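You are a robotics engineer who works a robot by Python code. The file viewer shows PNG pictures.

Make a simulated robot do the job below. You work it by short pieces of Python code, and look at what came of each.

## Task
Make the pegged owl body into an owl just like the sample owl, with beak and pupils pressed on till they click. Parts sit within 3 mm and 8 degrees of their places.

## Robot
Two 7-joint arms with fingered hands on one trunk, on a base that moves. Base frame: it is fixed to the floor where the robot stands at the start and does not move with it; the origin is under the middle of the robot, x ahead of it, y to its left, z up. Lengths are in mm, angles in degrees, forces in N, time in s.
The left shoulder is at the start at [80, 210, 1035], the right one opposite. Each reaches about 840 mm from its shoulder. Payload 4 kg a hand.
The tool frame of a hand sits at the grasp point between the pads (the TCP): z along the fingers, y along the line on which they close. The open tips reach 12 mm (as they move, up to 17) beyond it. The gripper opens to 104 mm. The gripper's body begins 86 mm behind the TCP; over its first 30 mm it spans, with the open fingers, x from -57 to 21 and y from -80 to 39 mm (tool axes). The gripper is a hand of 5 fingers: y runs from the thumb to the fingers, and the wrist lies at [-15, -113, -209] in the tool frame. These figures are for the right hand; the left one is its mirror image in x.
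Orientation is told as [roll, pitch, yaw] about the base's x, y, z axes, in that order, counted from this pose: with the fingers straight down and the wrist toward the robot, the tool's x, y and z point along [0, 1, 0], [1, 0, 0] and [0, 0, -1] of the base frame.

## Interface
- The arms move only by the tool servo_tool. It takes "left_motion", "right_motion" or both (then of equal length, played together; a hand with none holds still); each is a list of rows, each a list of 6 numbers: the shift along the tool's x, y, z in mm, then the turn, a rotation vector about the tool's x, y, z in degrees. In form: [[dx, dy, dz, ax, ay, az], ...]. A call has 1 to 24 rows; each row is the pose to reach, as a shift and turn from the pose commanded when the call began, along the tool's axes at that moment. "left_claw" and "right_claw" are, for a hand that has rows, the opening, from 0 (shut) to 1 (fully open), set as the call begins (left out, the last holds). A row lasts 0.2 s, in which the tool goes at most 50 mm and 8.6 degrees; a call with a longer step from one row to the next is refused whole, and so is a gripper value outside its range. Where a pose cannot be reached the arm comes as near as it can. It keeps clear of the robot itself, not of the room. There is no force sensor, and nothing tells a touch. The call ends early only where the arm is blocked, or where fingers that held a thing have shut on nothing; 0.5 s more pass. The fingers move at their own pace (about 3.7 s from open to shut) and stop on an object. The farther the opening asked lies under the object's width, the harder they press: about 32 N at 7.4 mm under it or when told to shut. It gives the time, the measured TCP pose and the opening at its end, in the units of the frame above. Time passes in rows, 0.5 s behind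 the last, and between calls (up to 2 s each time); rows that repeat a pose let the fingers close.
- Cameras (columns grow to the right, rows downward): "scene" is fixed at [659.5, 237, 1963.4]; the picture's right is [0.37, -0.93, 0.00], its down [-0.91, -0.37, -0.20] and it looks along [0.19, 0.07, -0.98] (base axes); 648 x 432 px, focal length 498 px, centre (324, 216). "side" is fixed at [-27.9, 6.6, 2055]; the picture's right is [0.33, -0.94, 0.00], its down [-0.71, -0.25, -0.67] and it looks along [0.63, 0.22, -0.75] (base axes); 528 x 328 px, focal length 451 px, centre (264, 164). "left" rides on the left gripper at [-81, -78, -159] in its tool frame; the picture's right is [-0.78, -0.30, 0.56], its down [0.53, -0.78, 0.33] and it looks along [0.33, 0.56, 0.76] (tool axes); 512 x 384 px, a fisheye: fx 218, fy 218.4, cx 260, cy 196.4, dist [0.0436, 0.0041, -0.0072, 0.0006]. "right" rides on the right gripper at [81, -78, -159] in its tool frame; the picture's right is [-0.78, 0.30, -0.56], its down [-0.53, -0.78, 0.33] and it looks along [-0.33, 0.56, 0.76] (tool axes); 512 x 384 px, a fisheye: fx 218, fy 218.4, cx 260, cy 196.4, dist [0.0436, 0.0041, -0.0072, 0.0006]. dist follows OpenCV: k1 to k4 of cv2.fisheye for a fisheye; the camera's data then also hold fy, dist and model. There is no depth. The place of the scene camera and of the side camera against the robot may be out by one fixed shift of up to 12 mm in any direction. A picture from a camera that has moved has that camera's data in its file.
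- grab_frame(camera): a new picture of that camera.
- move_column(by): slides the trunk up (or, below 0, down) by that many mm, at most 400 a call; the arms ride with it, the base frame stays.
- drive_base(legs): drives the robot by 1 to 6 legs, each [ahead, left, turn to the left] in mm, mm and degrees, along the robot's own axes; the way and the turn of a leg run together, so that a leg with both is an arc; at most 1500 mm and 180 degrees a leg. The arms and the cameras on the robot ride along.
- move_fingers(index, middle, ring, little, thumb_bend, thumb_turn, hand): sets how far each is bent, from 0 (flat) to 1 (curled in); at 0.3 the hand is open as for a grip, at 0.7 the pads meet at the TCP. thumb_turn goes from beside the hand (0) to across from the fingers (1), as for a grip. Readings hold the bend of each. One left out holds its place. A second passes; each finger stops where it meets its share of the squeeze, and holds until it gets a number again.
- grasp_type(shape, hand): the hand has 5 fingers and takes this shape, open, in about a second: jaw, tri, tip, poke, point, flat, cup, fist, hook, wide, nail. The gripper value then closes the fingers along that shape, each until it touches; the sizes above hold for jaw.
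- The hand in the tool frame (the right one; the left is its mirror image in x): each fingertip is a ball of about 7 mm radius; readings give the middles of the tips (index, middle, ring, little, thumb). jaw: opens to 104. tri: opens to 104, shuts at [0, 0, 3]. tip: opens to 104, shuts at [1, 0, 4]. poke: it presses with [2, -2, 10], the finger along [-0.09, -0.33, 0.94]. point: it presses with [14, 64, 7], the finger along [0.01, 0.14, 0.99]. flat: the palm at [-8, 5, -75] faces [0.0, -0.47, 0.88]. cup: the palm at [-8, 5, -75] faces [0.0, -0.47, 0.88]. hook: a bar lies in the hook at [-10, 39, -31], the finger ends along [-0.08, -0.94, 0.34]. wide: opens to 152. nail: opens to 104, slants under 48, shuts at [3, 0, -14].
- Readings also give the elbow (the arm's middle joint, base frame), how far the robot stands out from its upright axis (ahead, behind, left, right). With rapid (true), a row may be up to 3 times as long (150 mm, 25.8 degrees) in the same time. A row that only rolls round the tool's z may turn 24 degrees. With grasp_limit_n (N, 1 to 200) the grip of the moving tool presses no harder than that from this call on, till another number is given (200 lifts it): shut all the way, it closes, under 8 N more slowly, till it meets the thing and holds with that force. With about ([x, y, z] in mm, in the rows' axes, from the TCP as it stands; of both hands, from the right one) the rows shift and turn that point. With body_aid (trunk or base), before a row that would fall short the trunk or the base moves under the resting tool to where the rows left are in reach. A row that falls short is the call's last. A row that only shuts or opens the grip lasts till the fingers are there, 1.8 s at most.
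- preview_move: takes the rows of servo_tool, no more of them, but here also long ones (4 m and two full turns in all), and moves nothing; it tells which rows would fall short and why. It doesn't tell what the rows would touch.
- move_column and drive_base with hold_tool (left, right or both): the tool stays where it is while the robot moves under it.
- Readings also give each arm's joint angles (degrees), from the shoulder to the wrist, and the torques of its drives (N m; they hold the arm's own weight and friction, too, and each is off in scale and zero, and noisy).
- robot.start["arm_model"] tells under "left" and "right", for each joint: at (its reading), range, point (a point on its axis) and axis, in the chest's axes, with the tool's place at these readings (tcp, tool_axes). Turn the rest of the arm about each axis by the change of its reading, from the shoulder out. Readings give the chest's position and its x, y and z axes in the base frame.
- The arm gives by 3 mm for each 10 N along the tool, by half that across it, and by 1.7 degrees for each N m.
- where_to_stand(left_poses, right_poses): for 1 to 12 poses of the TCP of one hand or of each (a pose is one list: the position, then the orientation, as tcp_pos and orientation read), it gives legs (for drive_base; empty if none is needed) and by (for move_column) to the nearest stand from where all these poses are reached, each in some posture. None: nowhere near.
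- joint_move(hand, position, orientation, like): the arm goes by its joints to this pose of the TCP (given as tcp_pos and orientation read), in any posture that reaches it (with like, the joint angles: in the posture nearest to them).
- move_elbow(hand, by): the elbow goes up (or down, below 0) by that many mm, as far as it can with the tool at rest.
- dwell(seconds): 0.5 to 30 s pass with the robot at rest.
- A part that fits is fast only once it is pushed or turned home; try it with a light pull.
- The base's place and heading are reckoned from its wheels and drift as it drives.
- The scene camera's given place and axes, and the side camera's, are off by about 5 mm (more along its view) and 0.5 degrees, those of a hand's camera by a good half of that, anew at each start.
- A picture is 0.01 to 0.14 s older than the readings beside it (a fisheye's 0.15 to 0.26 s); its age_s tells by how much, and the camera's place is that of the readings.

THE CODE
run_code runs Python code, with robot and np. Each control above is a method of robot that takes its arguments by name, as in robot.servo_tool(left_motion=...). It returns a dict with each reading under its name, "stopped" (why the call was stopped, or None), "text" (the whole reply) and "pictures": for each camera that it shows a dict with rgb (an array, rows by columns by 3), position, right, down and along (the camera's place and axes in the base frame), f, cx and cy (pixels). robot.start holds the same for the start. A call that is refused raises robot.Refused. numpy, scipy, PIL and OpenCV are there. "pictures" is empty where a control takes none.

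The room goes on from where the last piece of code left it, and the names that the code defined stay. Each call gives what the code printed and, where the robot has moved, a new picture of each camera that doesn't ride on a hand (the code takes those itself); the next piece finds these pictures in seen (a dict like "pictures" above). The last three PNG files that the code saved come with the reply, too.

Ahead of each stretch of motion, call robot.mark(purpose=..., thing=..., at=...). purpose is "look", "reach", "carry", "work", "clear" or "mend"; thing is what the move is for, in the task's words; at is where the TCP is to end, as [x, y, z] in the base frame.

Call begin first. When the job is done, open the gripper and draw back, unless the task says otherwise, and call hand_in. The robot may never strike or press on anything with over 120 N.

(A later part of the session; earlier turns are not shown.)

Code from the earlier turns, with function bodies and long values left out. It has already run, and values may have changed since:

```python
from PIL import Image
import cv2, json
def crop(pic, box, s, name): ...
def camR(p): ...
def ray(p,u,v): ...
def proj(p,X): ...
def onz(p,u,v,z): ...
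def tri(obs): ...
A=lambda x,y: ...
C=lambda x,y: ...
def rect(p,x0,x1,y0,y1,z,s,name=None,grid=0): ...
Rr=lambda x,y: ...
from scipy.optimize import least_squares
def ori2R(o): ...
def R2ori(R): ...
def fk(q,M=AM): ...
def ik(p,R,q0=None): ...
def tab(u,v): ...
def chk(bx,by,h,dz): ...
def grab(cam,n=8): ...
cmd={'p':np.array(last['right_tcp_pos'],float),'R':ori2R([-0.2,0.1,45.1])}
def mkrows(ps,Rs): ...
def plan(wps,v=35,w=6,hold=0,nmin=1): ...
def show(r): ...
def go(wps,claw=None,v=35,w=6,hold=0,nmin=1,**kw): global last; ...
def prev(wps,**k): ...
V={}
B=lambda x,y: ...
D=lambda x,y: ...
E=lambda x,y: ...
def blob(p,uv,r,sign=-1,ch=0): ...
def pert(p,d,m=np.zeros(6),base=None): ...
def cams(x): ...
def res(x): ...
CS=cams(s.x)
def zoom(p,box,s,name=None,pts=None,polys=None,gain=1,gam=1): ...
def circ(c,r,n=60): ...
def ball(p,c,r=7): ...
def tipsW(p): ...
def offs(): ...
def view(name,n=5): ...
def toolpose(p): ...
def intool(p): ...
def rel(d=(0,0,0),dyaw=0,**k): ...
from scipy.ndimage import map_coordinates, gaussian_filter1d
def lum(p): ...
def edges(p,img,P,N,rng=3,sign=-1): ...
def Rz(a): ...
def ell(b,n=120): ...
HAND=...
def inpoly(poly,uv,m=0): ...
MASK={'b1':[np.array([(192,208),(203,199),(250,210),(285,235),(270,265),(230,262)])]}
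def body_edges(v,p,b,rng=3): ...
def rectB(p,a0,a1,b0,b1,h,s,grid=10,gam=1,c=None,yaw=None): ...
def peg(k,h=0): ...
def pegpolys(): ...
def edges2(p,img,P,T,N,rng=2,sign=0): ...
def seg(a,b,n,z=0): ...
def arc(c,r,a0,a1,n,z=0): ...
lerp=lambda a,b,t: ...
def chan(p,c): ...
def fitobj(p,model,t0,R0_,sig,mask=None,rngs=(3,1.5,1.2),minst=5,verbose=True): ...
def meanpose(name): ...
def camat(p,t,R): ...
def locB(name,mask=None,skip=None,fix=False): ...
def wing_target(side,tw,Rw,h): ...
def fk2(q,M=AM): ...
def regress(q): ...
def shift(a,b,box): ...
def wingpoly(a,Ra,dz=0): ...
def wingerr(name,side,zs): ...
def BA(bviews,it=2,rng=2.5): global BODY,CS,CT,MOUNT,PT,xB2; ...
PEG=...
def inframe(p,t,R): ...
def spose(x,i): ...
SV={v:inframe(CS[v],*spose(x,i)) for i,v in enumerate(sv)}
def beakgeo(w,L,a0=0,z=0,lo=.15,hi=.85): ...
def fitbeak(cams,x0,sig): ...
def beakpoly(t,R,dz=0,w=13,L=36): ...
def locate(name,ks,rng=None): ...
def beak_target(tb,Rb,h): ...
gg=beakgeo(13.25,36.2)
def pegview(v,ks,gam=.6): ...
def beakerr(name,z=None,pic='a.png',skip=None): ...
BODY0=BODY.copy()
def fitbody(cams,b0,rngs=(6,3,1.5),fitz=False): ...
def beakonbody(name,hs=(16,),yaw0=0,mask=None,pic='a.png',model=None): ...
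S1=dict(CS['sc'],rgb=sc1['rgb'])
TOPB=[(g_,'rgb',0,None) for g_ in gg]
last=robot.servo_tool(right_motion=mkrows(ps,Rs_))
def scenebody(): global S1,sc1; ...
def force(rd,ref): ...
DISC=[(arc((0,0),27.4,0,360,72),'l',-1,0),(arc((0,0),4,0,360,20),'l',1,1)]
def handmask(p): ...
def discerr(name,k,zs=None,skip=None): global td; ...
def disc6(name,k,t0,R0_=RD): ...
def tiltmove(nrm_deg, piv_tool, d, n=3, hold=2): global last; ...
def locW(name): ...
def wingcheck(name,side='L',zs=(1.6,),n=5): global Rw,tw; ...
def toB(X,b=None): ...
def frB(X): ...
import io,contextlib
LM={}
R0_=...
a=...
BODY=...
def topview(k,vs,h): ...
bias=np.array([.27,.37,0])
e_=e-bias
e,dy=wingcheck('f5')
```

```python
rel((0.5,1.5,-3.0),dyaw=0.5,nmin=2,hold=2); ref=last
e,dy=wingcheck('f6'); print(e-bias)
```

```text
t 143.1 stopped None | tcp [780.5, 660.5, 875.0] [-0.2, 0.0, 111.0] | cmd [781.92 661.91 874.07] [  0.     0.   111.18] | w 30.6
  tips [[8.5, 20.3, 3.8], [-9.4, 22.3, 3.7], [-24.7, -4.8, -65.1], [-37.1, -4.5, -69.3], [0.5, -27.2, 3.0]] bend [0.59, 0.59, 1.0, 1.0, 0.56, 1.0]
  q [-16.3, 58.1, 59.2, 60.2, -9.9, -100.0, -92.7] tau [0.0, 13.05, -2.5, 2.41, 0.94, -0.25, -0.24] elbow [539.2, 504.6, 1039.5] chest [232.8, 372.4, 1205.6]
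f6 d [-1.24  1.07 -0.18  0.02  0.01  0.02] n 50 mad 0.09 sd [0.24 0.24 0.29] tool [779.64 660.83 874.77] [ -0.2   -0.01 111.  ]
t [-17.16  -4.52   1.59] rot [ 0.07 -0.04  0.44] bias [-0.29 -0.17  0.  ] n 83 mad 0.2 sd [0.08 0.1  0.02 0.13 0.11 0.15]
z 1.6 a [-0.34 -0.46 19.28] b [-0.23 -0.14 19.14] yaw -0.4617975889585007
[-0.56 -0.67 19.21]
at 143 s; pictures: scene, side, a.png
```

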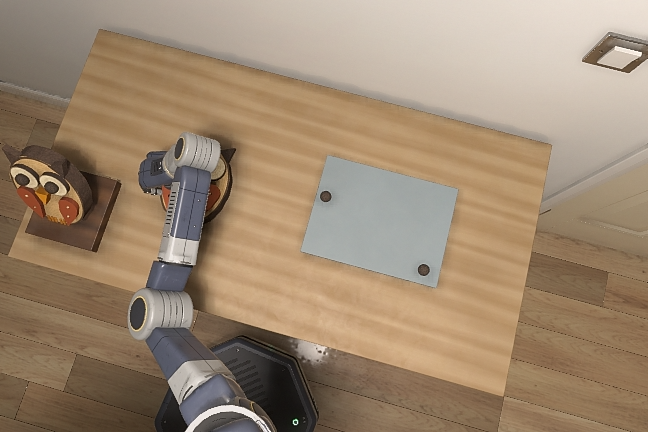

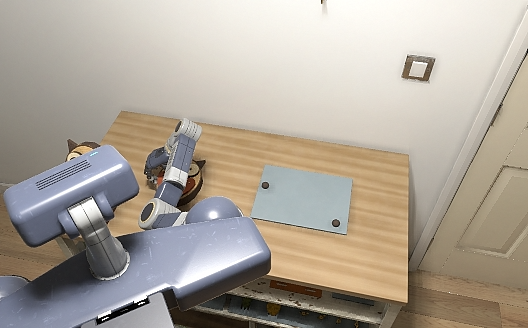

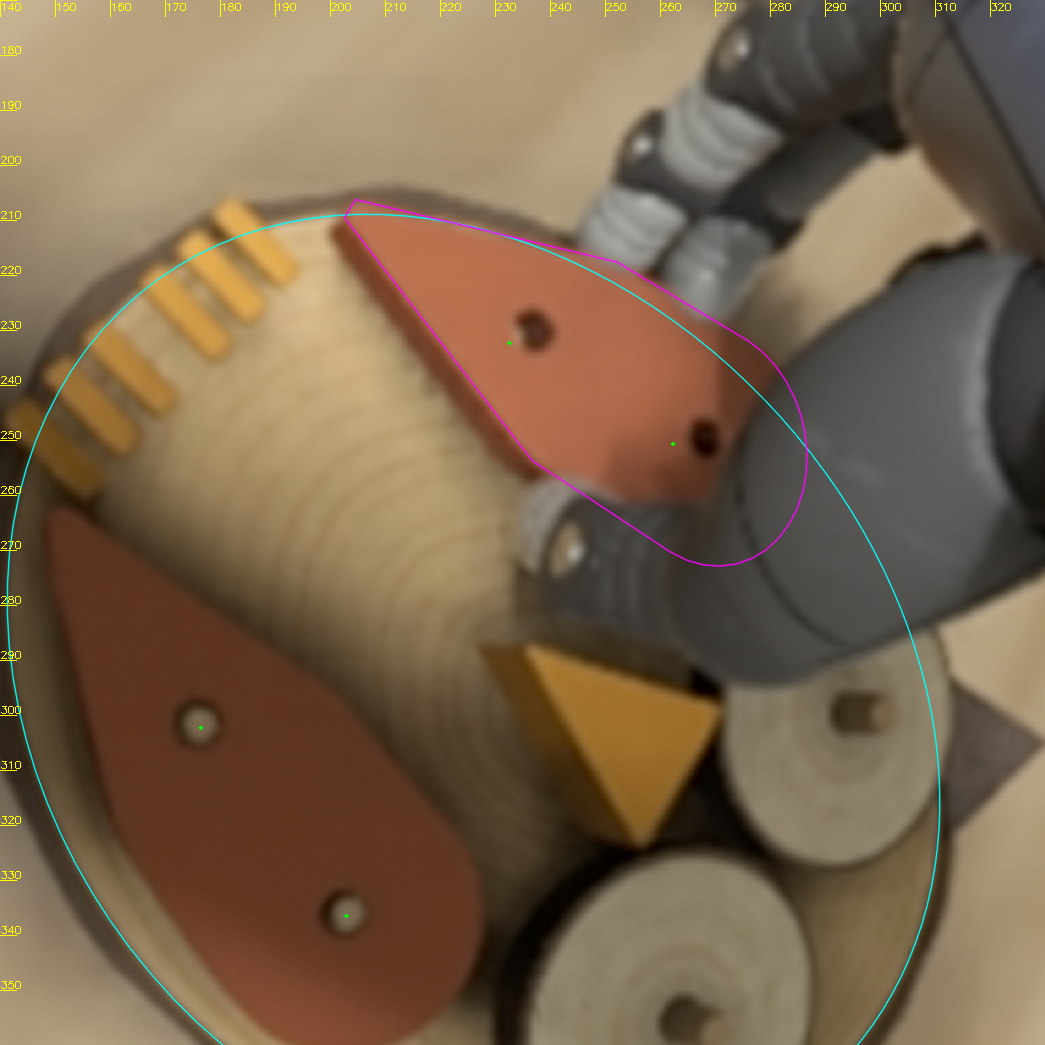

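```python
o=R2ori(cmd['R']); c=cmd['p'].copy(); o[2]+=0.3
go([[*(c+[0.5,0.5,-0.5]),*o],[*(c+[0.5,0.5,-5]),*o]],v=2,hold=1); F=force(last,ref)[0]; print('F',F)
e,dy=wingcheck('f7'); print(e-bias)
```

```text
t 144.6 stopped None | tcp [781.9, 659.0, 870.9] [-0.1, 0.0, 111.5] | cmd [782.42 662.41 869.07] [  0.     0.   111.48] | w 31.7
  tips [[8.5, 20.3, 3.8], [-9.4, 22.3, 3.7], [-24.7, -4.8, -65.1], [-37.1, -4.5, -69.3], [-0.8, -25.6, 3.5]] bend [0.59, 0.59, 1.0, 1.0, 0.56, 1.0]
  q [-15.8, 58.0, 59.1, 59.2, -9.7, -99.6, -93.3] tau [0.92, 13.26, -2.53, 3.04, 0.75, 0.11, -0.31] elbow [543.0, 505.8, 1036.5] chest [232.2, 372.3, 1205.7]
F [-1.84  0.62 -0.32]
f7 d [-2.    1.5  -1.08  0.02  0.02  0.02] n 47 mad 0.09 sd [0.25 0.23 0.3 ] tool [780.01 660.86 870.73] [ -0.13   0.01 111.59]
t [-17.25  -4.11   1.6 ] rot [ 0.05 -0.   -0.5 ] bias [-0.32 -0.18  0.  ] n 71 mad 0.11 sd [0.07 0.1  0.02 0.12 0.1  0.16]
z 1.6 a [-0.06  0.17 15.22] b [-0.02  0.7  15.14] yaw -0.818739410995119
[-0.31  0.06 15.18]
at 145 s; pictures: scene, side, a.png
```

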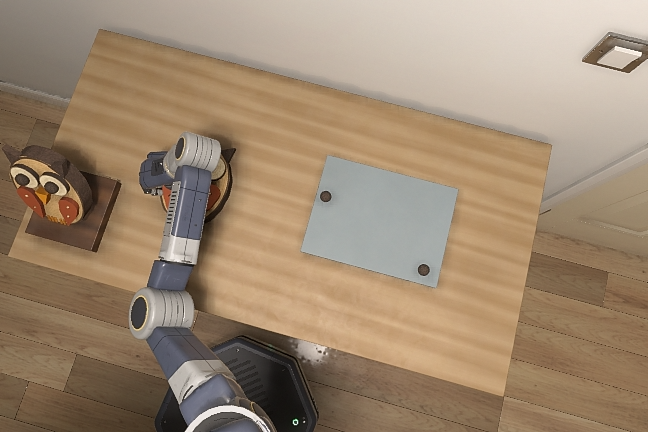

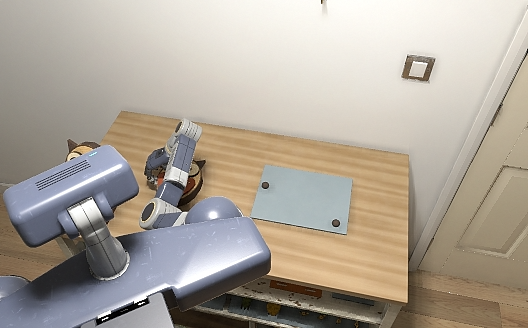

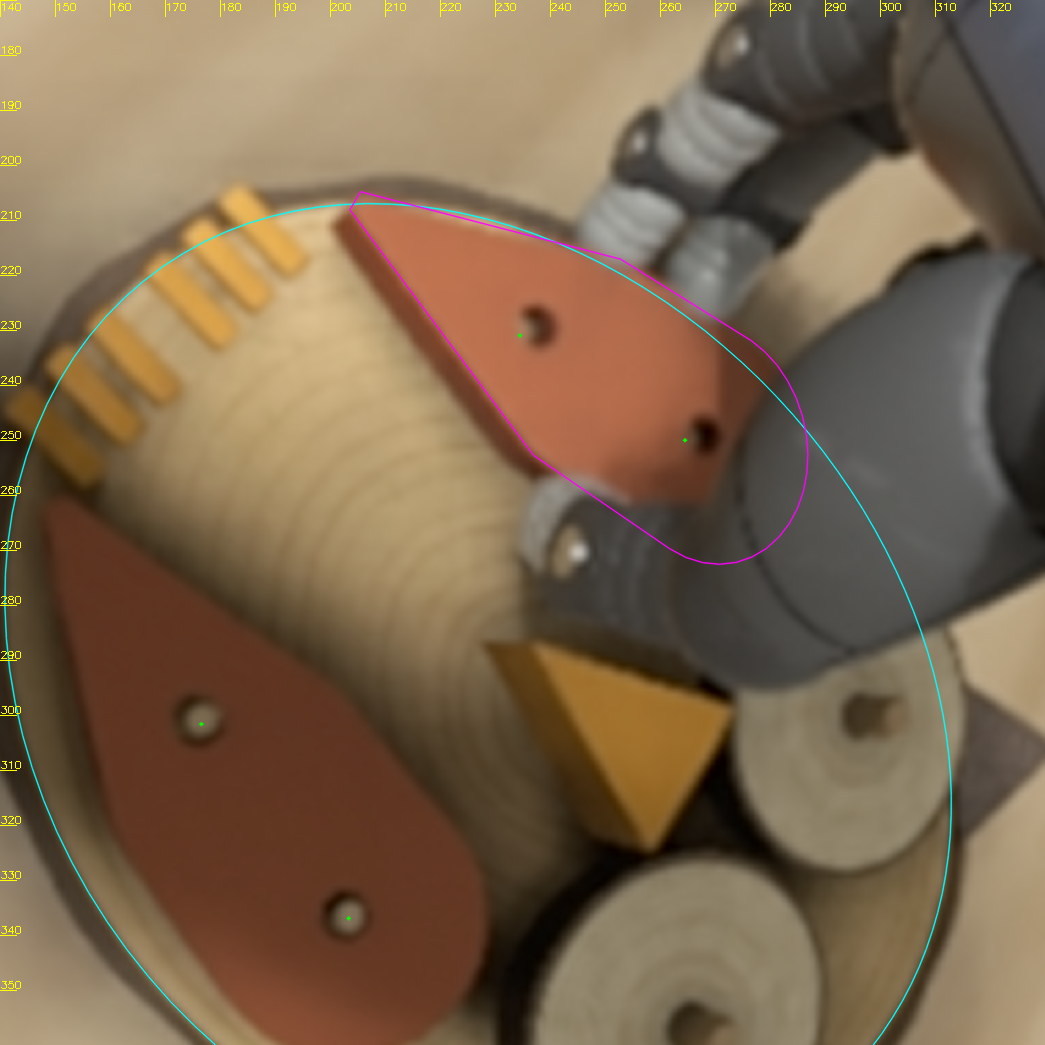

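```python
rel((-0.8,0,-5),v=2.5); print('F',force(last,ref)[0])
robot.mark(purpose="clear", thing="wing", at=[780,661,895])
rel((-0.2,0.5,0),claw=0.44,hold=3); print('F',force(last,ref)[0])
e,dy=wingcheck('f8',zs=(3.5,),n=4)
```

```text
t 145.4 stopped None | tcp [780.3, 660.0, 864.9] [-0.2, 0.1, 111.5] | cmd [781.62 662.41 864.07] [  0.     0.   111.48] | w 31.2
  tips [[8.5, 20.3, 3.8], [-9.4, 22.3, 3.7], [-24.7, -4.8, -65.1], [-37.1, -4.5, -69.3], [-0.8, -26.7, 2.7]] bend [0.59, 0.59, 1.0, 1.0, 0.56, 1.0]
  q [-16.0, 57.4, 59.2, 59.2, -9.4, -99.1, -93.4] tau [-0.39, 12.97, -2.2, 2.4, 0.92, -0.34, -0.24] elbow [543.3, 503.7, 1034.5] chest [232.7, 372.2, 1205.8]
F [0.43 0.02 0.19]
t 147.1 stopped None | tcp [780.0, 660.7, 867.9] [-0.1, 0.1, 111.5] | cmd [781.42 662.91 864.07] [  0.     0.   111.48] | w 46.3
  tips [[8.7, 30.1, 4.4], [-8.8, 30.0, 4.3], [-25.4, -7.4, -56.4], [-36.4, -9.1, -62.0], [-0.8, -31.5, 3.4]] bend [0.53, 0.52, 0.96, 0.97, 0.53, 1.0]
  q [-16.4, 58.0, 60.5, 59.1, -10.8, -98.8, -94.0] tau [-0.12, 13.7, -2.59, 1.68, 1.01, -0.36, -0.18] elbow [538.8, 506.6, 1039.6] chest [232.6, 372.1, 1205.9]
F [ 0.61 -0.42 -0.13]
f8 d [-1.88  1.3  -1.93  0.01  0.02  0.01] n 44 mad 0.08 sd [0.24 0.22 0.3 ] tool [778.88 661.52 865.28] [ -0.17   0.09 111.54]
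t [-18.59  -3.84   3.5 ] rot [ 0.04 -0.    0.35] bias [0.12 0.73 0.  ] n 66 mad 0.13 sd [0.09 0.13 0.02 0.11 0.1  0.18]
z 3.5 a [-0.02  1.56  7.89] b [0.17 1.64 7.79] yaw -0.025572523045654307
at 147 s; pictures: scene, side, a.png
```

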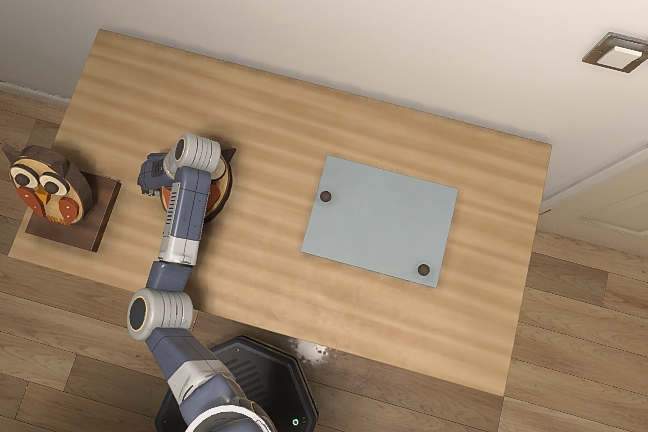

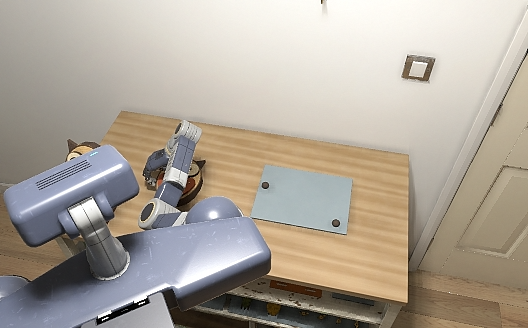

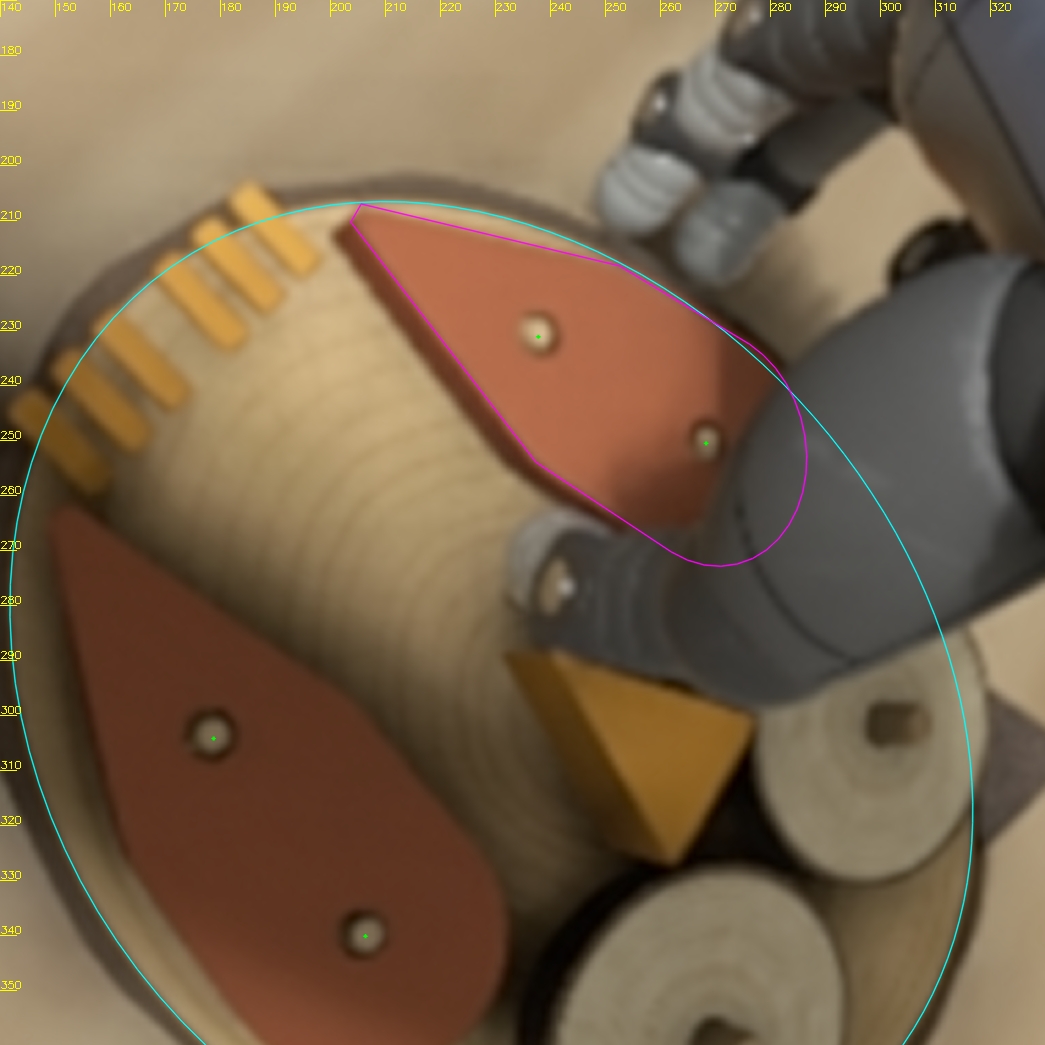

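```python
ZM=830.0
def pup_pts(sh,n=90):
    r,h1,h2,r0=sh; u=np.linspace(0,np.pi/2,8)
    prof=[(r,0)]+[(r0+(r-r0)*np.cos(a),h1+(h2-h1)*np.sin(a)) for a in u]
    return np.vstack([circ([0,0,z],rr,n) for rr,z in prof])
DIRS=np.c_[np.cos(np.arange(60)*np.pi/30),np.sin(np.arange(60)*np.pi/30)]
def sil(p,P):
    uv=proj(p,P); return uv[(uv@DIRS.T).argmax(0)]
def siledges(p,P,rng,sign=1,mask=None,minst=3,c='l'):
    uv=sil(p,P); s=np.arange(-rng-1,rng+1.01,.1); S=uv[:,None,:]+s[None,:,None]*DIRS[:,None,:]
    g=gaussian_filter1d(map_coordinates(chan(p,c),[S[...,1],S[...,0]],order=3,mode='nearest'),3,axis=1,order=1)*10*sign
    g[:,:10]=-1e9; g[:,-10:]=-1e9; i=g.argmax(1); st=g[np.arange(60),i]; ok=(st>minst)&(i>10)&(i<len(s)-11)&(uv[:,1]<p['rgb'].shape[0]-4)
    for m in (mask or []): ok&=~inpoly(m,uv,1.5)
    return uv+s[i][:,None]*DIRS,ok
def fitpup(cams,c0,sh0,sig,rngs=(4,2,1.2),mask=None):
    x0=np.r_[c0,sh0].astype(float); x=x0.copy()
    for rng in rngs:
        ED=[siledges(p,pup_pts(x[3:])+x[:3],rng,mask=mask) for p in cams]
        f=lambda x: np.concatenate([(x-x0)/sig]+[((sil(p,pup_pts(x[3:])+x[:3])-uv)*DIRS).sum(1)[ok]/.25 for p,(uv,ok) in zip(cams,ED)])
        s=least_squares(f,x,loss='soft_l1'); x=s.x
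    print(x,'n',len(s.fun),'mad',np.median(np.abs(s.fun))*.25,np.sqrt(np.diag(np.linalg.inv(s.jac.T@s.jac)))); return x
c0=onz(CS['c1'],*Rr(467,556),838); c0[2]=ZM
vs=['a1','a2','a3','a4','a6','c1','c2','d1','e1','e2b']
t0,R0_=meanpose('e1'); CS['e1']=camat(V['e1'],np.array([842.4,156.3,855.4]),R0_)
vs=vs[:-1]
x1=fitpup([CS[v] for v in vs],c0,[13,8,15,3],np.array([5,5,2,3,4,4,5]))
ims=[]
for v in vs[:8]:
    u,w=proj(CS[v],x1[:3]+[0,0,7])[0]; ims.append(zoom(CS[v],(int(u)-20,int(w)-20,int(u)+20,int(w)+20),9,pts=list(sil(CS[v],pup_pts(x1[3:])+x1[:3])[::3]),gam=.6)[:360,:360])
Image.fromarray(np.vstack([np.hstack(ims[:4]),np.hstack(ims[4:])])).save('a.png')
c0=onz(CS['a4'],*Rr(464,925),838); c0[2]=x1[2]
x2=fitpup([CS[v] for v in ('a3','a4','a6','e1')],c0,x1[3:],np.array([5,5,.3,.3,.3,.3,.3]))
for k in ('eL','eR'):
    fitpup([SV[v] for v in ('r1','l1','sd')],[*PEG[k],8],x1[3:],np.array([3,3,2,.1,.1,.1,.1]),rngs=(2,1.2))
```

```text
[904.67 329.99 829.3   12.85   6.34  13.     2.19] n 536 mad 0.11687257446763999 [0.03 0.04 0.08 0.04 0.24 0.7  2.11]
[830.08  60.86 829.72  12.97   6.    11.66   2.12] n 172 mad 0.11780519399702938 [0.04 0.07 0.19 0.05 0.35 0.54 0.31]
[44.18 30.99 10.86 12.66  6.32 12.99  2.19] n 184 mad 0.09768194613545271 [0.16 0.14 0.36 0.05 0.1  0.1  0.1 ]
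[ 43.61 -30.93  10.57  12.58   6.33  13.01   2.19] n 187 mad 0.09283468014103356 [0.14 0.09 0.32 0.05 0.1  0.1  0.1 ]
at 147 s; pictures: a.png
```

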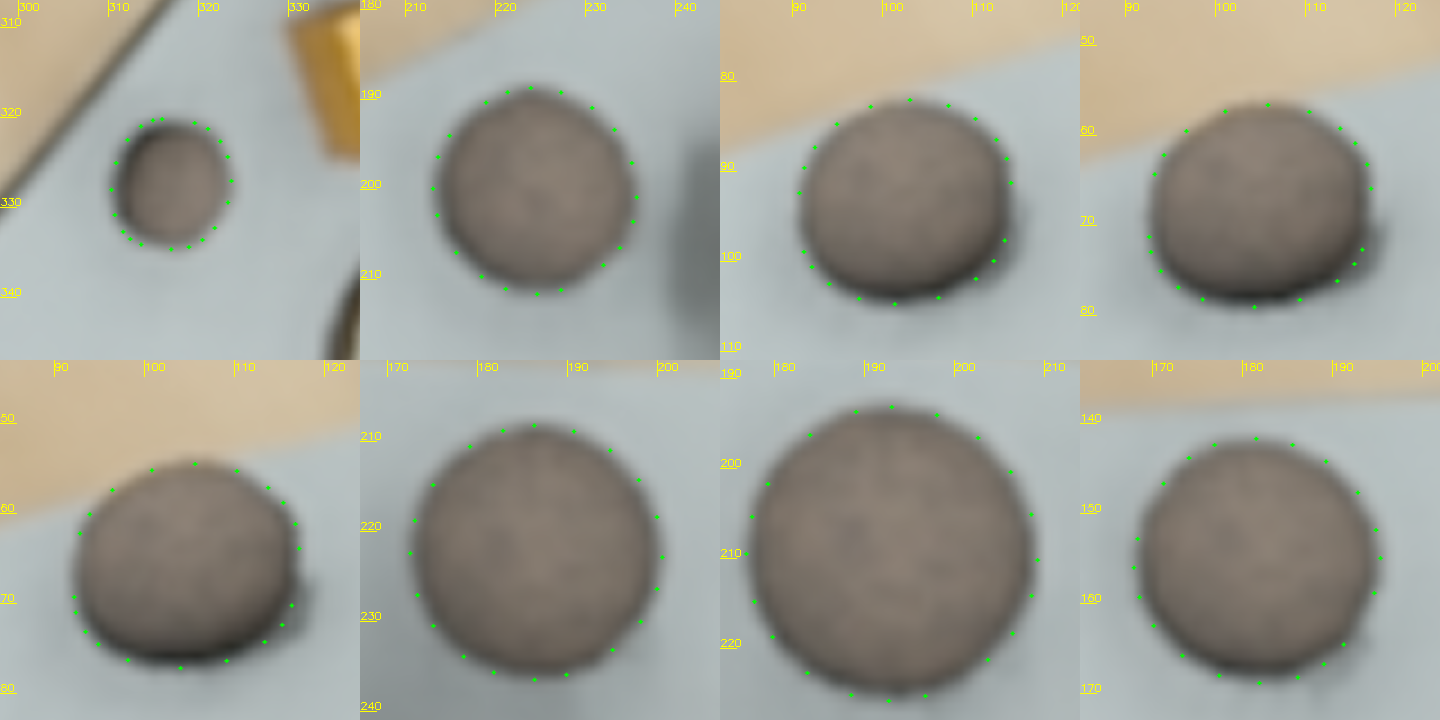

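```python
SH=x1[3:].copy(); ZM=829.4
rel((0,1,27),v=11)
robot.mark(purpose="reach", thing="pupil", at=[905,330,840])
o=np.array([-1,-2,0.5]); g=x1[:3]+Rz(17)@[1,0,0]
wp=[[830,540,912,0,0,75],[890,375,890,0,0,28],[g[0]-o[0],g[1]-o[1],860,0,0,17]]
go(wp,claw=0.36,v=35,w=6,hold=2); ref=last
p=view('g1',5); t,R=meanpose('g1')
bs=scenebody()
x=fitpup([camat(p,t,R)],x1[:3],SH,np.array([5,5,.05,.02,.02,.02,.02]),mask=handmask(p)); print((x[:3]-t)@R)
q=camat(p,t,R); zoom(q,(190,180,300,290),8,'a.png',pts=list(sil(q,pup_pts(SH)+x[:3])[::2]),gam=.6)
zoom(S1,(150,125,250,235),8,'b.png');
```

```text
t 148.2 stopped None | tcp [780.5, 662.2, 892.4] [-0.2, 0.1, 111.5] | cmd [781.42 663.91 891.07] [  0.     0.   111.48] | w 45.9
  tips [[8.7, 30.1, 4.4], [-8.8, 30.0, 4.3], [-25.4, -7.4, -56.4], [-36.7, -7.4, -62.0], [-0.2, -31.0, 3.6]] bend [0.53, 0.52, 0.95, 0.96, 0.51, 1.0]
  q [-16.6, 60.1, 59.2, 61.1, -11.3, -102.1, -92.3] tau [-0.29, 13.44, -2.8, 2.43, 1.04, -0.46, -0.15] elbow [545.9, 511.3, 1046.9] chest [233.3, 372.9, 1204.6]
t 152.6 stopped None | tcp [905.1, 328.2, 863.7] [0.3, 0.1, 16.8] | cmd [906.62 332.28 860.  ] [ 0.  0. 17.] | w 38.4
  tips [[9.4, 25.6, 3.6], [-9.3, 26.0, 2.7], [-25.2, -7.6, -54.8], [-36.2, -7.7, -62.1], [-0.3, -27.5, 2.4]] bend [0.56, 0.56, 0.95, 0.96, 0.55, 1.0]
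  q [-4.3, 51.6, 81.2, 92.5, -21.4, -76.7, -55.1] tau [-0.7, 9.23, -4.18, 2.56, 0.94, 0.12, -0.26] elbow [573.5, 466.0, 1014.0] chest [233.7, 373.2, 1205.3]
body [817.07 618.6  853.95   5.11  94.67  72.98] n 100 mad 0.09809255239757968
[905.53 330.18 829.3   12.88   6.34  13.     2.19] n 64 mad 0.11712108247392164 [0.07 0.06 0.05 0.04 0.02 0.02 0.02]
[ 1.95  1.24 34.63]
at 153 s; pictures: scene, side, a.png, b.png
```

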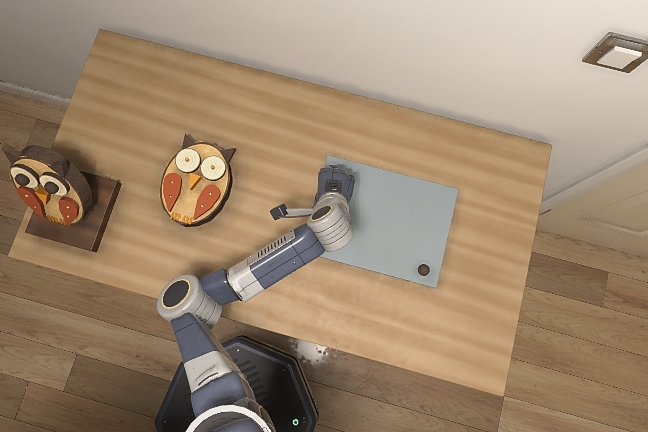

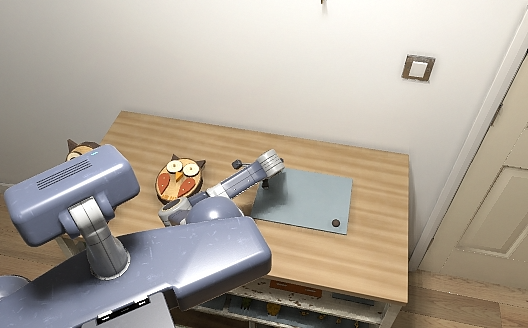

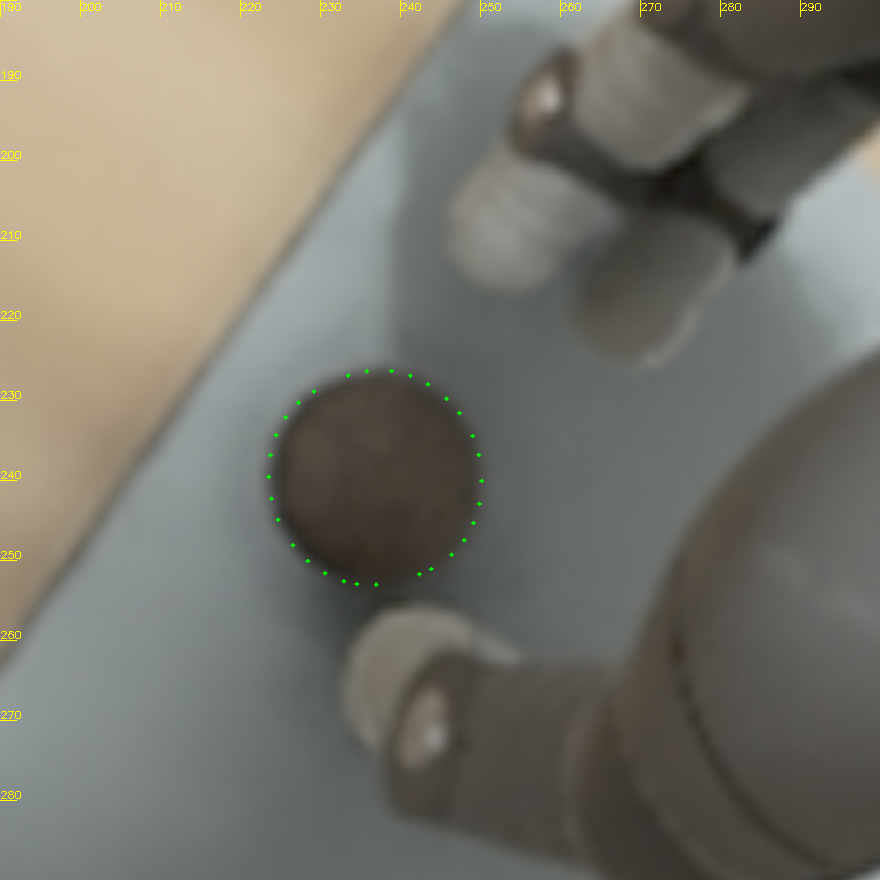

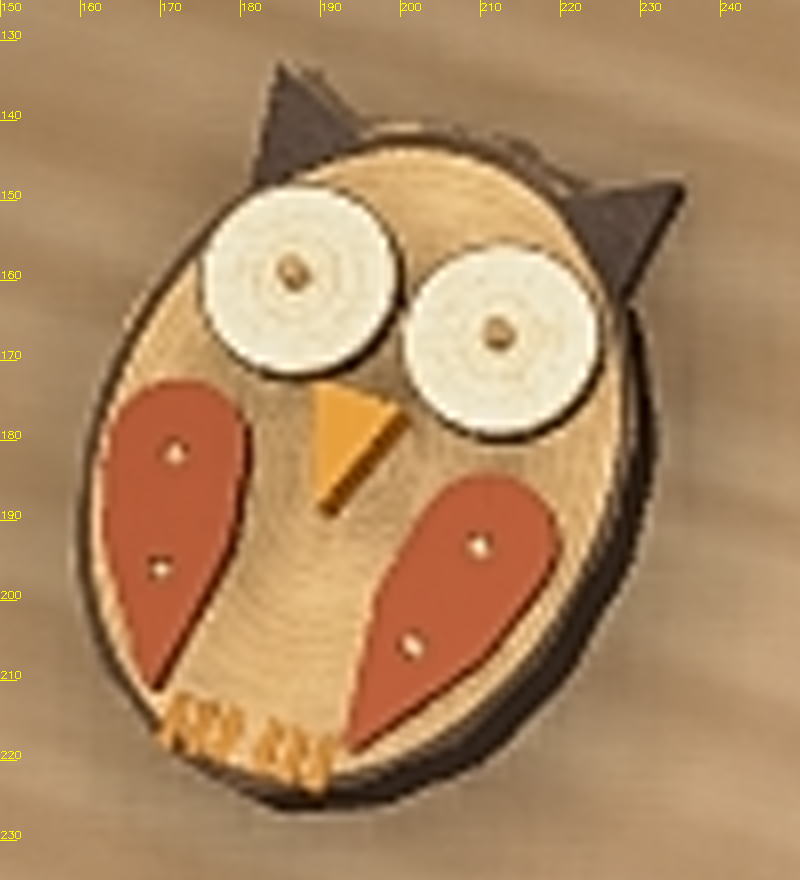

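```python
d=R@np.array([2.1,2.4,0])
rel((d[0],d[1],-23),v=8,hold=1); F=force(last,ref)[0]; print('F',F)
def pupil_in_tool(name,z,c0=(0,-1.5),pic='a.png'):
    q=intool(V[name]); Rf=np.diag([1,-1,-1.]); qq=inframe(q,np.zeros(3),Rf)
    x=fitpup([qq],[c0[0],-c0[1],-z],SH,np.array([5,5,.02,.02,.02,.02,.02]),mask=handmask(V[name]),rngs=(3,1.5,1.2))
    if pic: zoom(qq,(210,195,290,275),10,pic,pts=list(sil(qq,pup_pts(SH)+x[:3])[::2]),gam=.6)
    return Rf@x[:3]
p=view('g2',4); t,R=meanpose('g2'); print(t,pupil_in_tool('g2',10.6))
```

```text
t 153.7 stopped None | tcp [906.2, 331.6, 839.6] [0.2, 0.0, 16.9] | cmd [908.31 334.99 837.  ] [ 0.  0. 17.] | w 38.4
  tips [[9.4, 25.6, 3.6], [-9.3, 26.0, 2.7], [-25.2, -7.6, -54.8], [-36.2, -7.7, -62.1], [-0.3, -27.5, 2.4]] bend [0.56, 0.56, 0.95, 0.96, 0.55, 1.0]
  q [-5.1, 49.3, 82.7, 89.8, -19.2, -73.0, -54.8] tau [0.14, 8.16, -2.98, 2.15, 0.7, -0.13, -0.3] elbow [567.4, 463.0, 1006.2] chest [233.4, 373.1, 1205.4]
F [0.61 0.28 2.45]
[ -0.9    2.01 -10.6   12.86   6.34  13.     2.19] n 48 mad 0.11297506652991018 [0.06 0.09 0.02 0.02 0.02 0.02 0.02]
[906.19 330.98 839.91] [-0.9  -2.01 10.6 ]
at 154 s; pictures: scene, side, a.png
```

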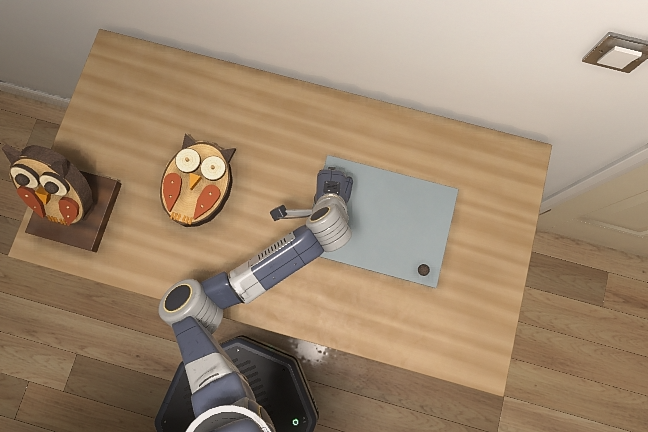

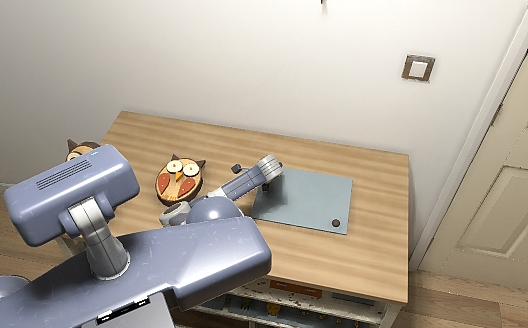

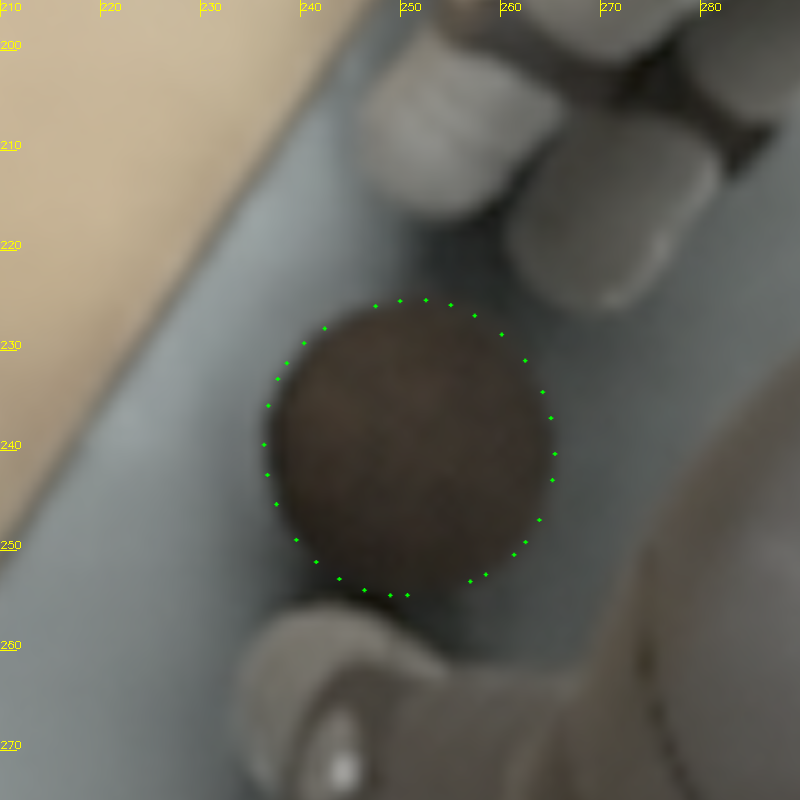

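```python
rel((0,0,0),claw=0.0,grasp_limit_n=6,hold=4); print('F',force(last,ref)[0])
p=view('g3',5); t,R=meanpose('g3'); tp=pupil_in_tool('g3',10.6,pic='b.png'); print(t,tp)
assert t[2]<842
rel((0,0,22),v=8,hold=1)
p=view('g4',5); print(pupil_in_tool('g4',10.6,tp))
```

```text
t 155.9 stopped None | tcp [904.7, 331.8, 840.3] [0.2, 0.1, 16.9] | cmd [908.31 334.99 837.  ] [ 0.  0. 17.] | w 18.4
  tips [[8.6, 13.0, 3.9], [-9.1, 16.1, 4.0], [-25.2, -6.5, -62.9], [-35.7, -7.1, -68.1], [-0.5, -19.5, 3.1]] bend [0.65, 0.63, 1.0, 1.0, 0.61, 1.0]
  q [-5.1, 49.3, 82.6, 89.9, -19.2, -73.1, -54.8] tau [-0.32, 8.45, -3.49, 1.97, 0.77, 0.1, -0.23] elbow [567.4, 463.0, 1006.2] chest [232.9, 372.4, 1205.4]
F [-0.66  0.1   2.68]
[ -1.88   2.78 -10.6   12.85   6.33  13.     2.19] n 38 mad 0.12013264147240521 [0.07 0.14 0.02 0.02 0.02 0.02 0.02]
[905.15 330.94 840.32] [-1.88 -2.78 10.6 ]
t 157.0 stopped None | tcp [908.0, 333.5, 858.6] [0.3, 0.1, 16.9] | cmd [908.31 334.99 859.  ] [ 0.  0. 17.] | w 17.4
  tips [[8.6, 13.0, 3.9], [-9.1, 16.1, 4.0], [-24.7, -5.4, -65.3], [-37.6, -6.0, -70.9], [-0.5, -19.5, 3.1]] bend [0.65, 0.63, 1.0, 1.0, 0.62, 1.0]
  q [-4.6, 51.0, 80.6, 91.4, -21.1, -75.7, -53.9] tau [-0.35, 10.01, -4.16, 2.49, 0.81, 0.09, -0.22] elbow [570.4, 467.6, 1012.3] chest [232.6, 371.5, 1205.3]
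[ -1.78   2.67 -10.6   12.83   6.33  13.     2.19] n 38 mad 0.10353156980851912 [0.07 0.13 0.02 0.03 0.02 0.02 0.02]
[-1.78 -2.67 10.6 ]
at 157 s; pictures: scene, side, b.png, a.png
```

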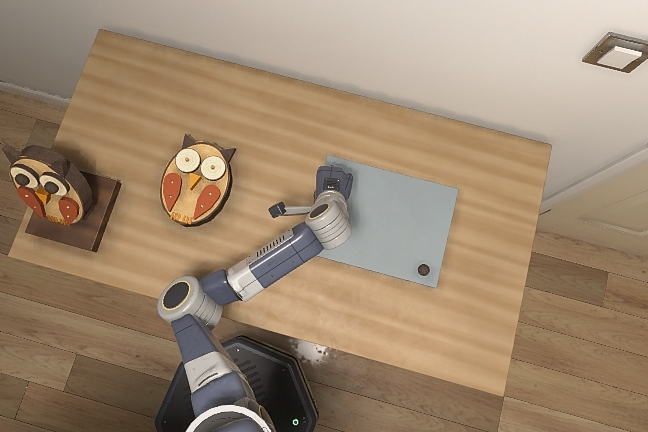

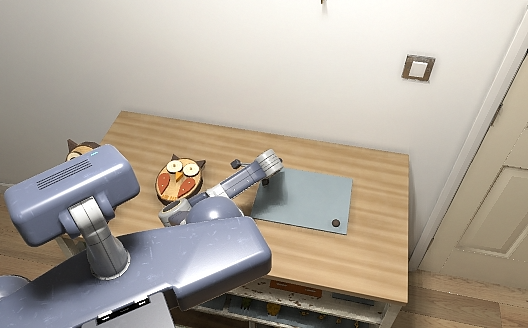

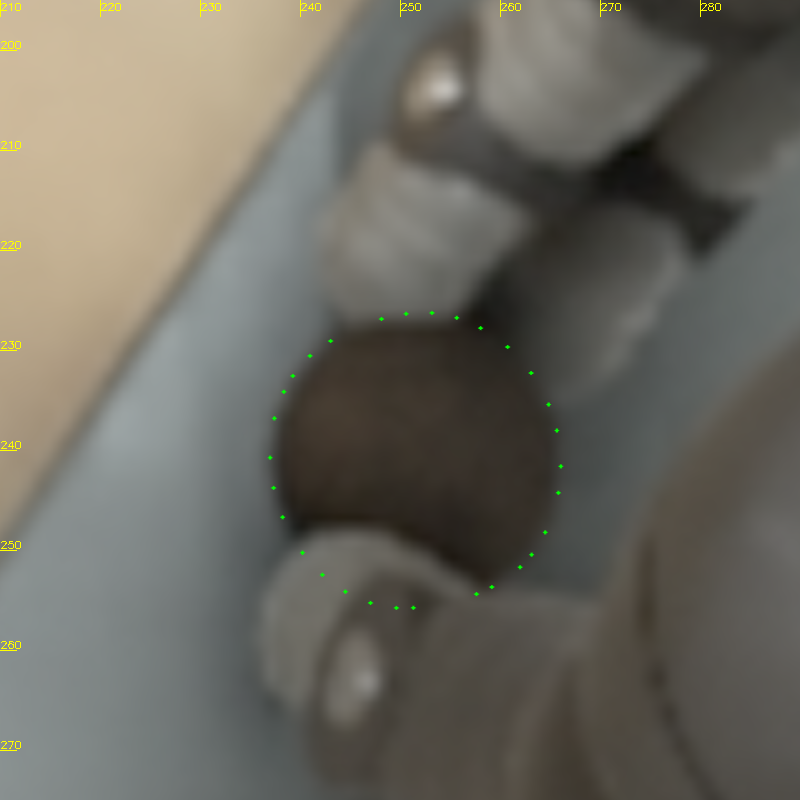

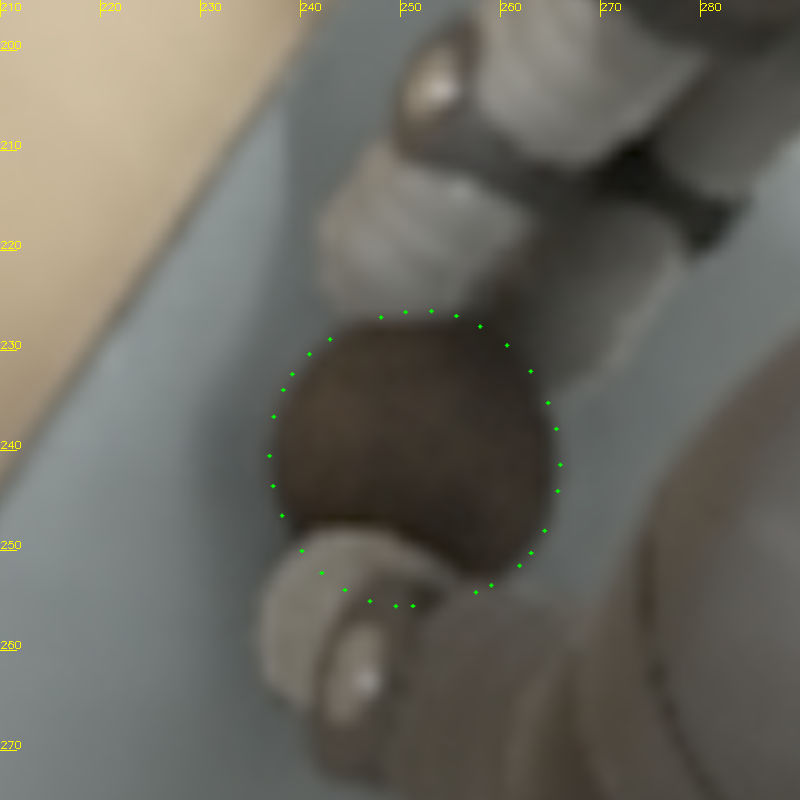

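```python
tp=np.array([-1.8,-2.7,10.6]); yw=52; BODY[3]=5.15
LM['La']=np.array([*PEG['La'],10]); LM['Lb']=np.array([*PEG['Lb'],10]); LM['Ra']=np.array([-15.8,-45.6,10.05]); LM['Rb']=np.array([-48.85,-37.2,10.2])
def hull(p,P): return cv2.convexHull(proj(p,P).astype(np.float32))[:,0]
def locB2(name,held=()):
    t0,R0_=meanpose(name); p0=camat(V[name],t0,R0_); d=np.zeros(6); Pe_,_=ell(BODY); hm=[HAND]+list(held)
    for rng in (4,2,1.5):
        p=pert(p0,d)
        MASK[name]=list(held)+[hull(p,np.vstack([circ(peg(k,h),28) for h in (0,9)])) for k in ('eL','eR')]
        for sd_ in 'LR':
            v=peg(sd_+'a')-peg(sd_+'b'); Rw_=Rz(np.degrees(np.arctan2(v[1],v[0]))); MASK[name].append(hull(p,wingpoly(peg(sd_+'a',8.5),Rw_)))
        ii,uv,n2=body_edges(name,p,BODY,rng); Ps=[Pe_[ii]]; UV=[uv]; N2=[n2]
        for P,T,N in gg:
            P=frB(P+[15.6,0.45,16]); u,n,st=edges2(p,chan(p,'rgb'),P,T@Rz(BODY[3]).T,N@Rz(BODY[3]).T,min(rng,2.5),0); ok=(st>3)&~inpoly(HAND,u,1)
            for m in held: ok&=~inpoly(m,u,2)
            ok[1::2]=False
            if rng<4: Ps.append(P[ok]); UV.append(u[ok]); N2.append(n[ok])
        Ps,UV,N2=map(np.vstack,(Ps,UV,N2))
        ks=[k for k in LM if rng<4 and not any(inpoly(m,proj(p,frB(LM[k])),5)[0] for m in hm) and proj(p,frB(LM[k]))[0][1]<376]
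        ob=np.array([blob(p,proj(p,frB(LM[k]))[0],3.2,1,1) for k in ks]).reshape(-1,2); LP=np.array([frB(LM[k]) for k in ks]).reshape(-1,3)
        f=lambda d:np.r_[d/[1.2,1.2,1.2,.06,.06,.12],((proj(pert(p0,d),Ps)-UV)*N2).sum(1)/.3,((proj(pert(p0,d),LP)-ob)/.2).ravel() if ks else []]
        s=least_squares(f,d,loss='soft_l1'); d=s.x
    CS[name]=pert(p0,d); t,R=toolpose(CS[name])
    print(name,'d',d,'n',len(Ps),'mad',np.median(np.abs(s.fun[6:]*.3)).round(2),'lm',ks,(proj(CS[name],LP)-ob).ravel() if ks else '','tool',t,R2ori(R)); return t,R
def pupcheck(name,k,zs=(10.6,),n=5):
    p=view(name,n); q=intool(p); t,R=locB2(name,[hull(q,tp+pup_pts(SH)*[1,1,-1])]); out=[]
    for z in zs:
        a=pupil_in_tool(name,z,tp,pic=None); e=t+R@a-peg(k); print('z',z,'err',e); out.append(e)
    zoom(CS[name],(150,150,310,310),6.5,'a.png',pts=list(sil(CS[name],pup_pts(SH)+t+R@a)[::2])+[frB(v) for v in LM.values()],polys=[ell(BODY)[0]],gam=.7)
    return out[0]
tt=peg('eR',29)-ori2R([0,0,yw])@tp; print(tt)
robot.mark(purpose="carry", thing="pupil", at=[float(tt[0]),float(tt[1]),875])
o=np.array([-1,-2,1])
go([[895,430,900,0,0,31],[*(tt-o+[5,-35,8]),0,0,yw-4],[*(tt-o),0,0,yw]],v=28,w=5,hold=2); ref=last
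e=pupcheck('g5','eR')
```

```text
[863.32 595.16 893.55]
t 160.1 stopped None | tcp [862.4, 595.0, 892.7] [0.2, -0.2, 52.1] | cmd [864.32 597.16 892.55] [ 0.  0. 52.] | w 17.4
  tips [[8.6, 13.0, 3.9], [-9.1, 16.1, 4.0], [-24.7, -5.4, -65.3], [-37.6, -6.0, -70.9], [-0.5, -19.5, 3.1]] bend [0.65, 0.63, 1.0, 1.0, 0.62, 1.0]
  q [-23.2, 57.0, 69.7, 79.1, -23.3, -77.9, -53.7] tau [-0.54, 11.68, -3.83, 2.63, 1.01, 0.07, -0.22] elbow [510.0, 516.3, 1034.7] chest [232.4, 372.0, 1205.0]
g5 d [-0.1   2.05 -0.61  0.04  0.01 -0.09] n 65 mad 0.1 lm ['Ra', 'Rb', 'La', 'Lb'] [ 0.23 -0.09 -0.28 -0.19  0.49  0.23  0.14  0.47] tool [863.   596.68 891.99] [ 0.1  -0.21 52.07]
[ -1.67   2.78 -10.6   12.79   6.33  13.     2.19] n 36 mad 0.2932960154651219 [0.09 0.17 0.02 0.07 0.02 0.02 0.02]
z 10.6 err [-0.46  1.57 27.42]
at 160 s; pictures: scene, side, a.png
```

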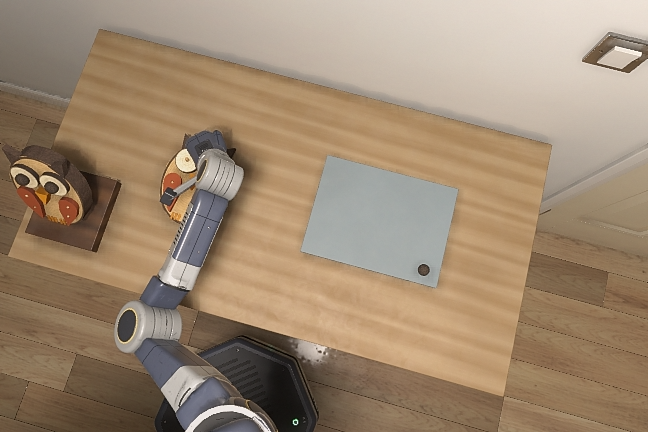

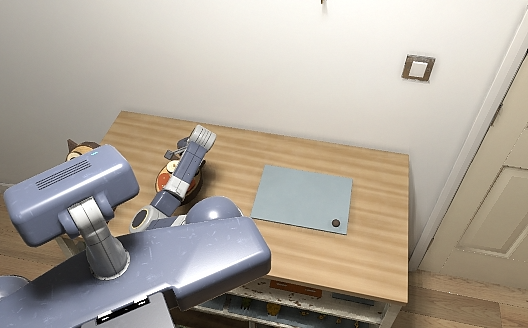

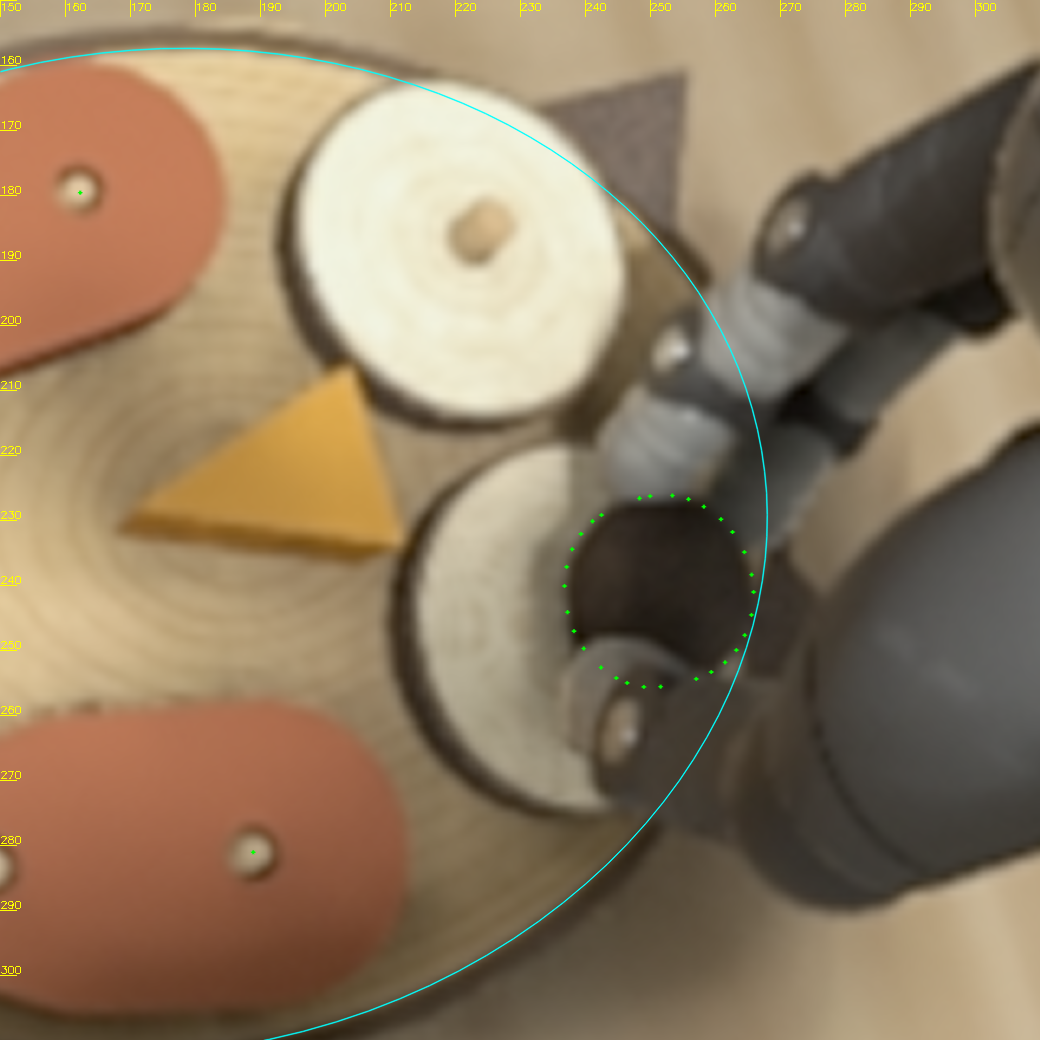

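```python
rel((0.2,-1.2,-5),v=3,hold=2); ref=last
e=pupcheck('g6','eR')
```

```text
t 161.0 stopped None | tcp [861.7, 593.6, 888.4] [0.2, -0.2, 52.1] | cmd [864.52 595.96 887.55] [ 0.  0. 52.] | w 17.4
  tips [[8.6, 13.0, 3.9], [-9.1, 16.1, 4.0], [-24.7, -5.4, -65.3], [-37.6, -6.0, -70.9], [-0.5, -19.5, 3.1]] bend [0.65, 0.63, 1.0, 1.0, 0.62, 1.0]
  q [-23.1, 56.5, 70.0, 79.0, -22.7, -77.6, -54.0] tau [-0.33, 12.02, -3.77, 2.57, 0.89, 0.12, -0.18] elbow [512.0, 513.6, 1032.4] chest [232.9, 372.6, 1205.8]
g6 d [ 1.21  0.97 -0.43  0.04 -0.01 -0.18] n 63 mad 0.1 lm ['Ra', 'Rb', 'La', 'Lb'] [-0.09  0.19 -0.04 -0.1   0.37 -0.22  0.04  0.38] tool [863.3  594.12 887.98] [ 0.17 -0.22 51.97]
[ -1.77   2.57 -10.6   12.8    6.33  13.     2.19] n 38 mad 0.10577917936312647 [0.07 0.14 0.02 0.06 0.02 0.02 0.02]
z 10.6 err [ 0.03 -0.87 23.41]
at 161 s; pictures: scene, side, a.png
```

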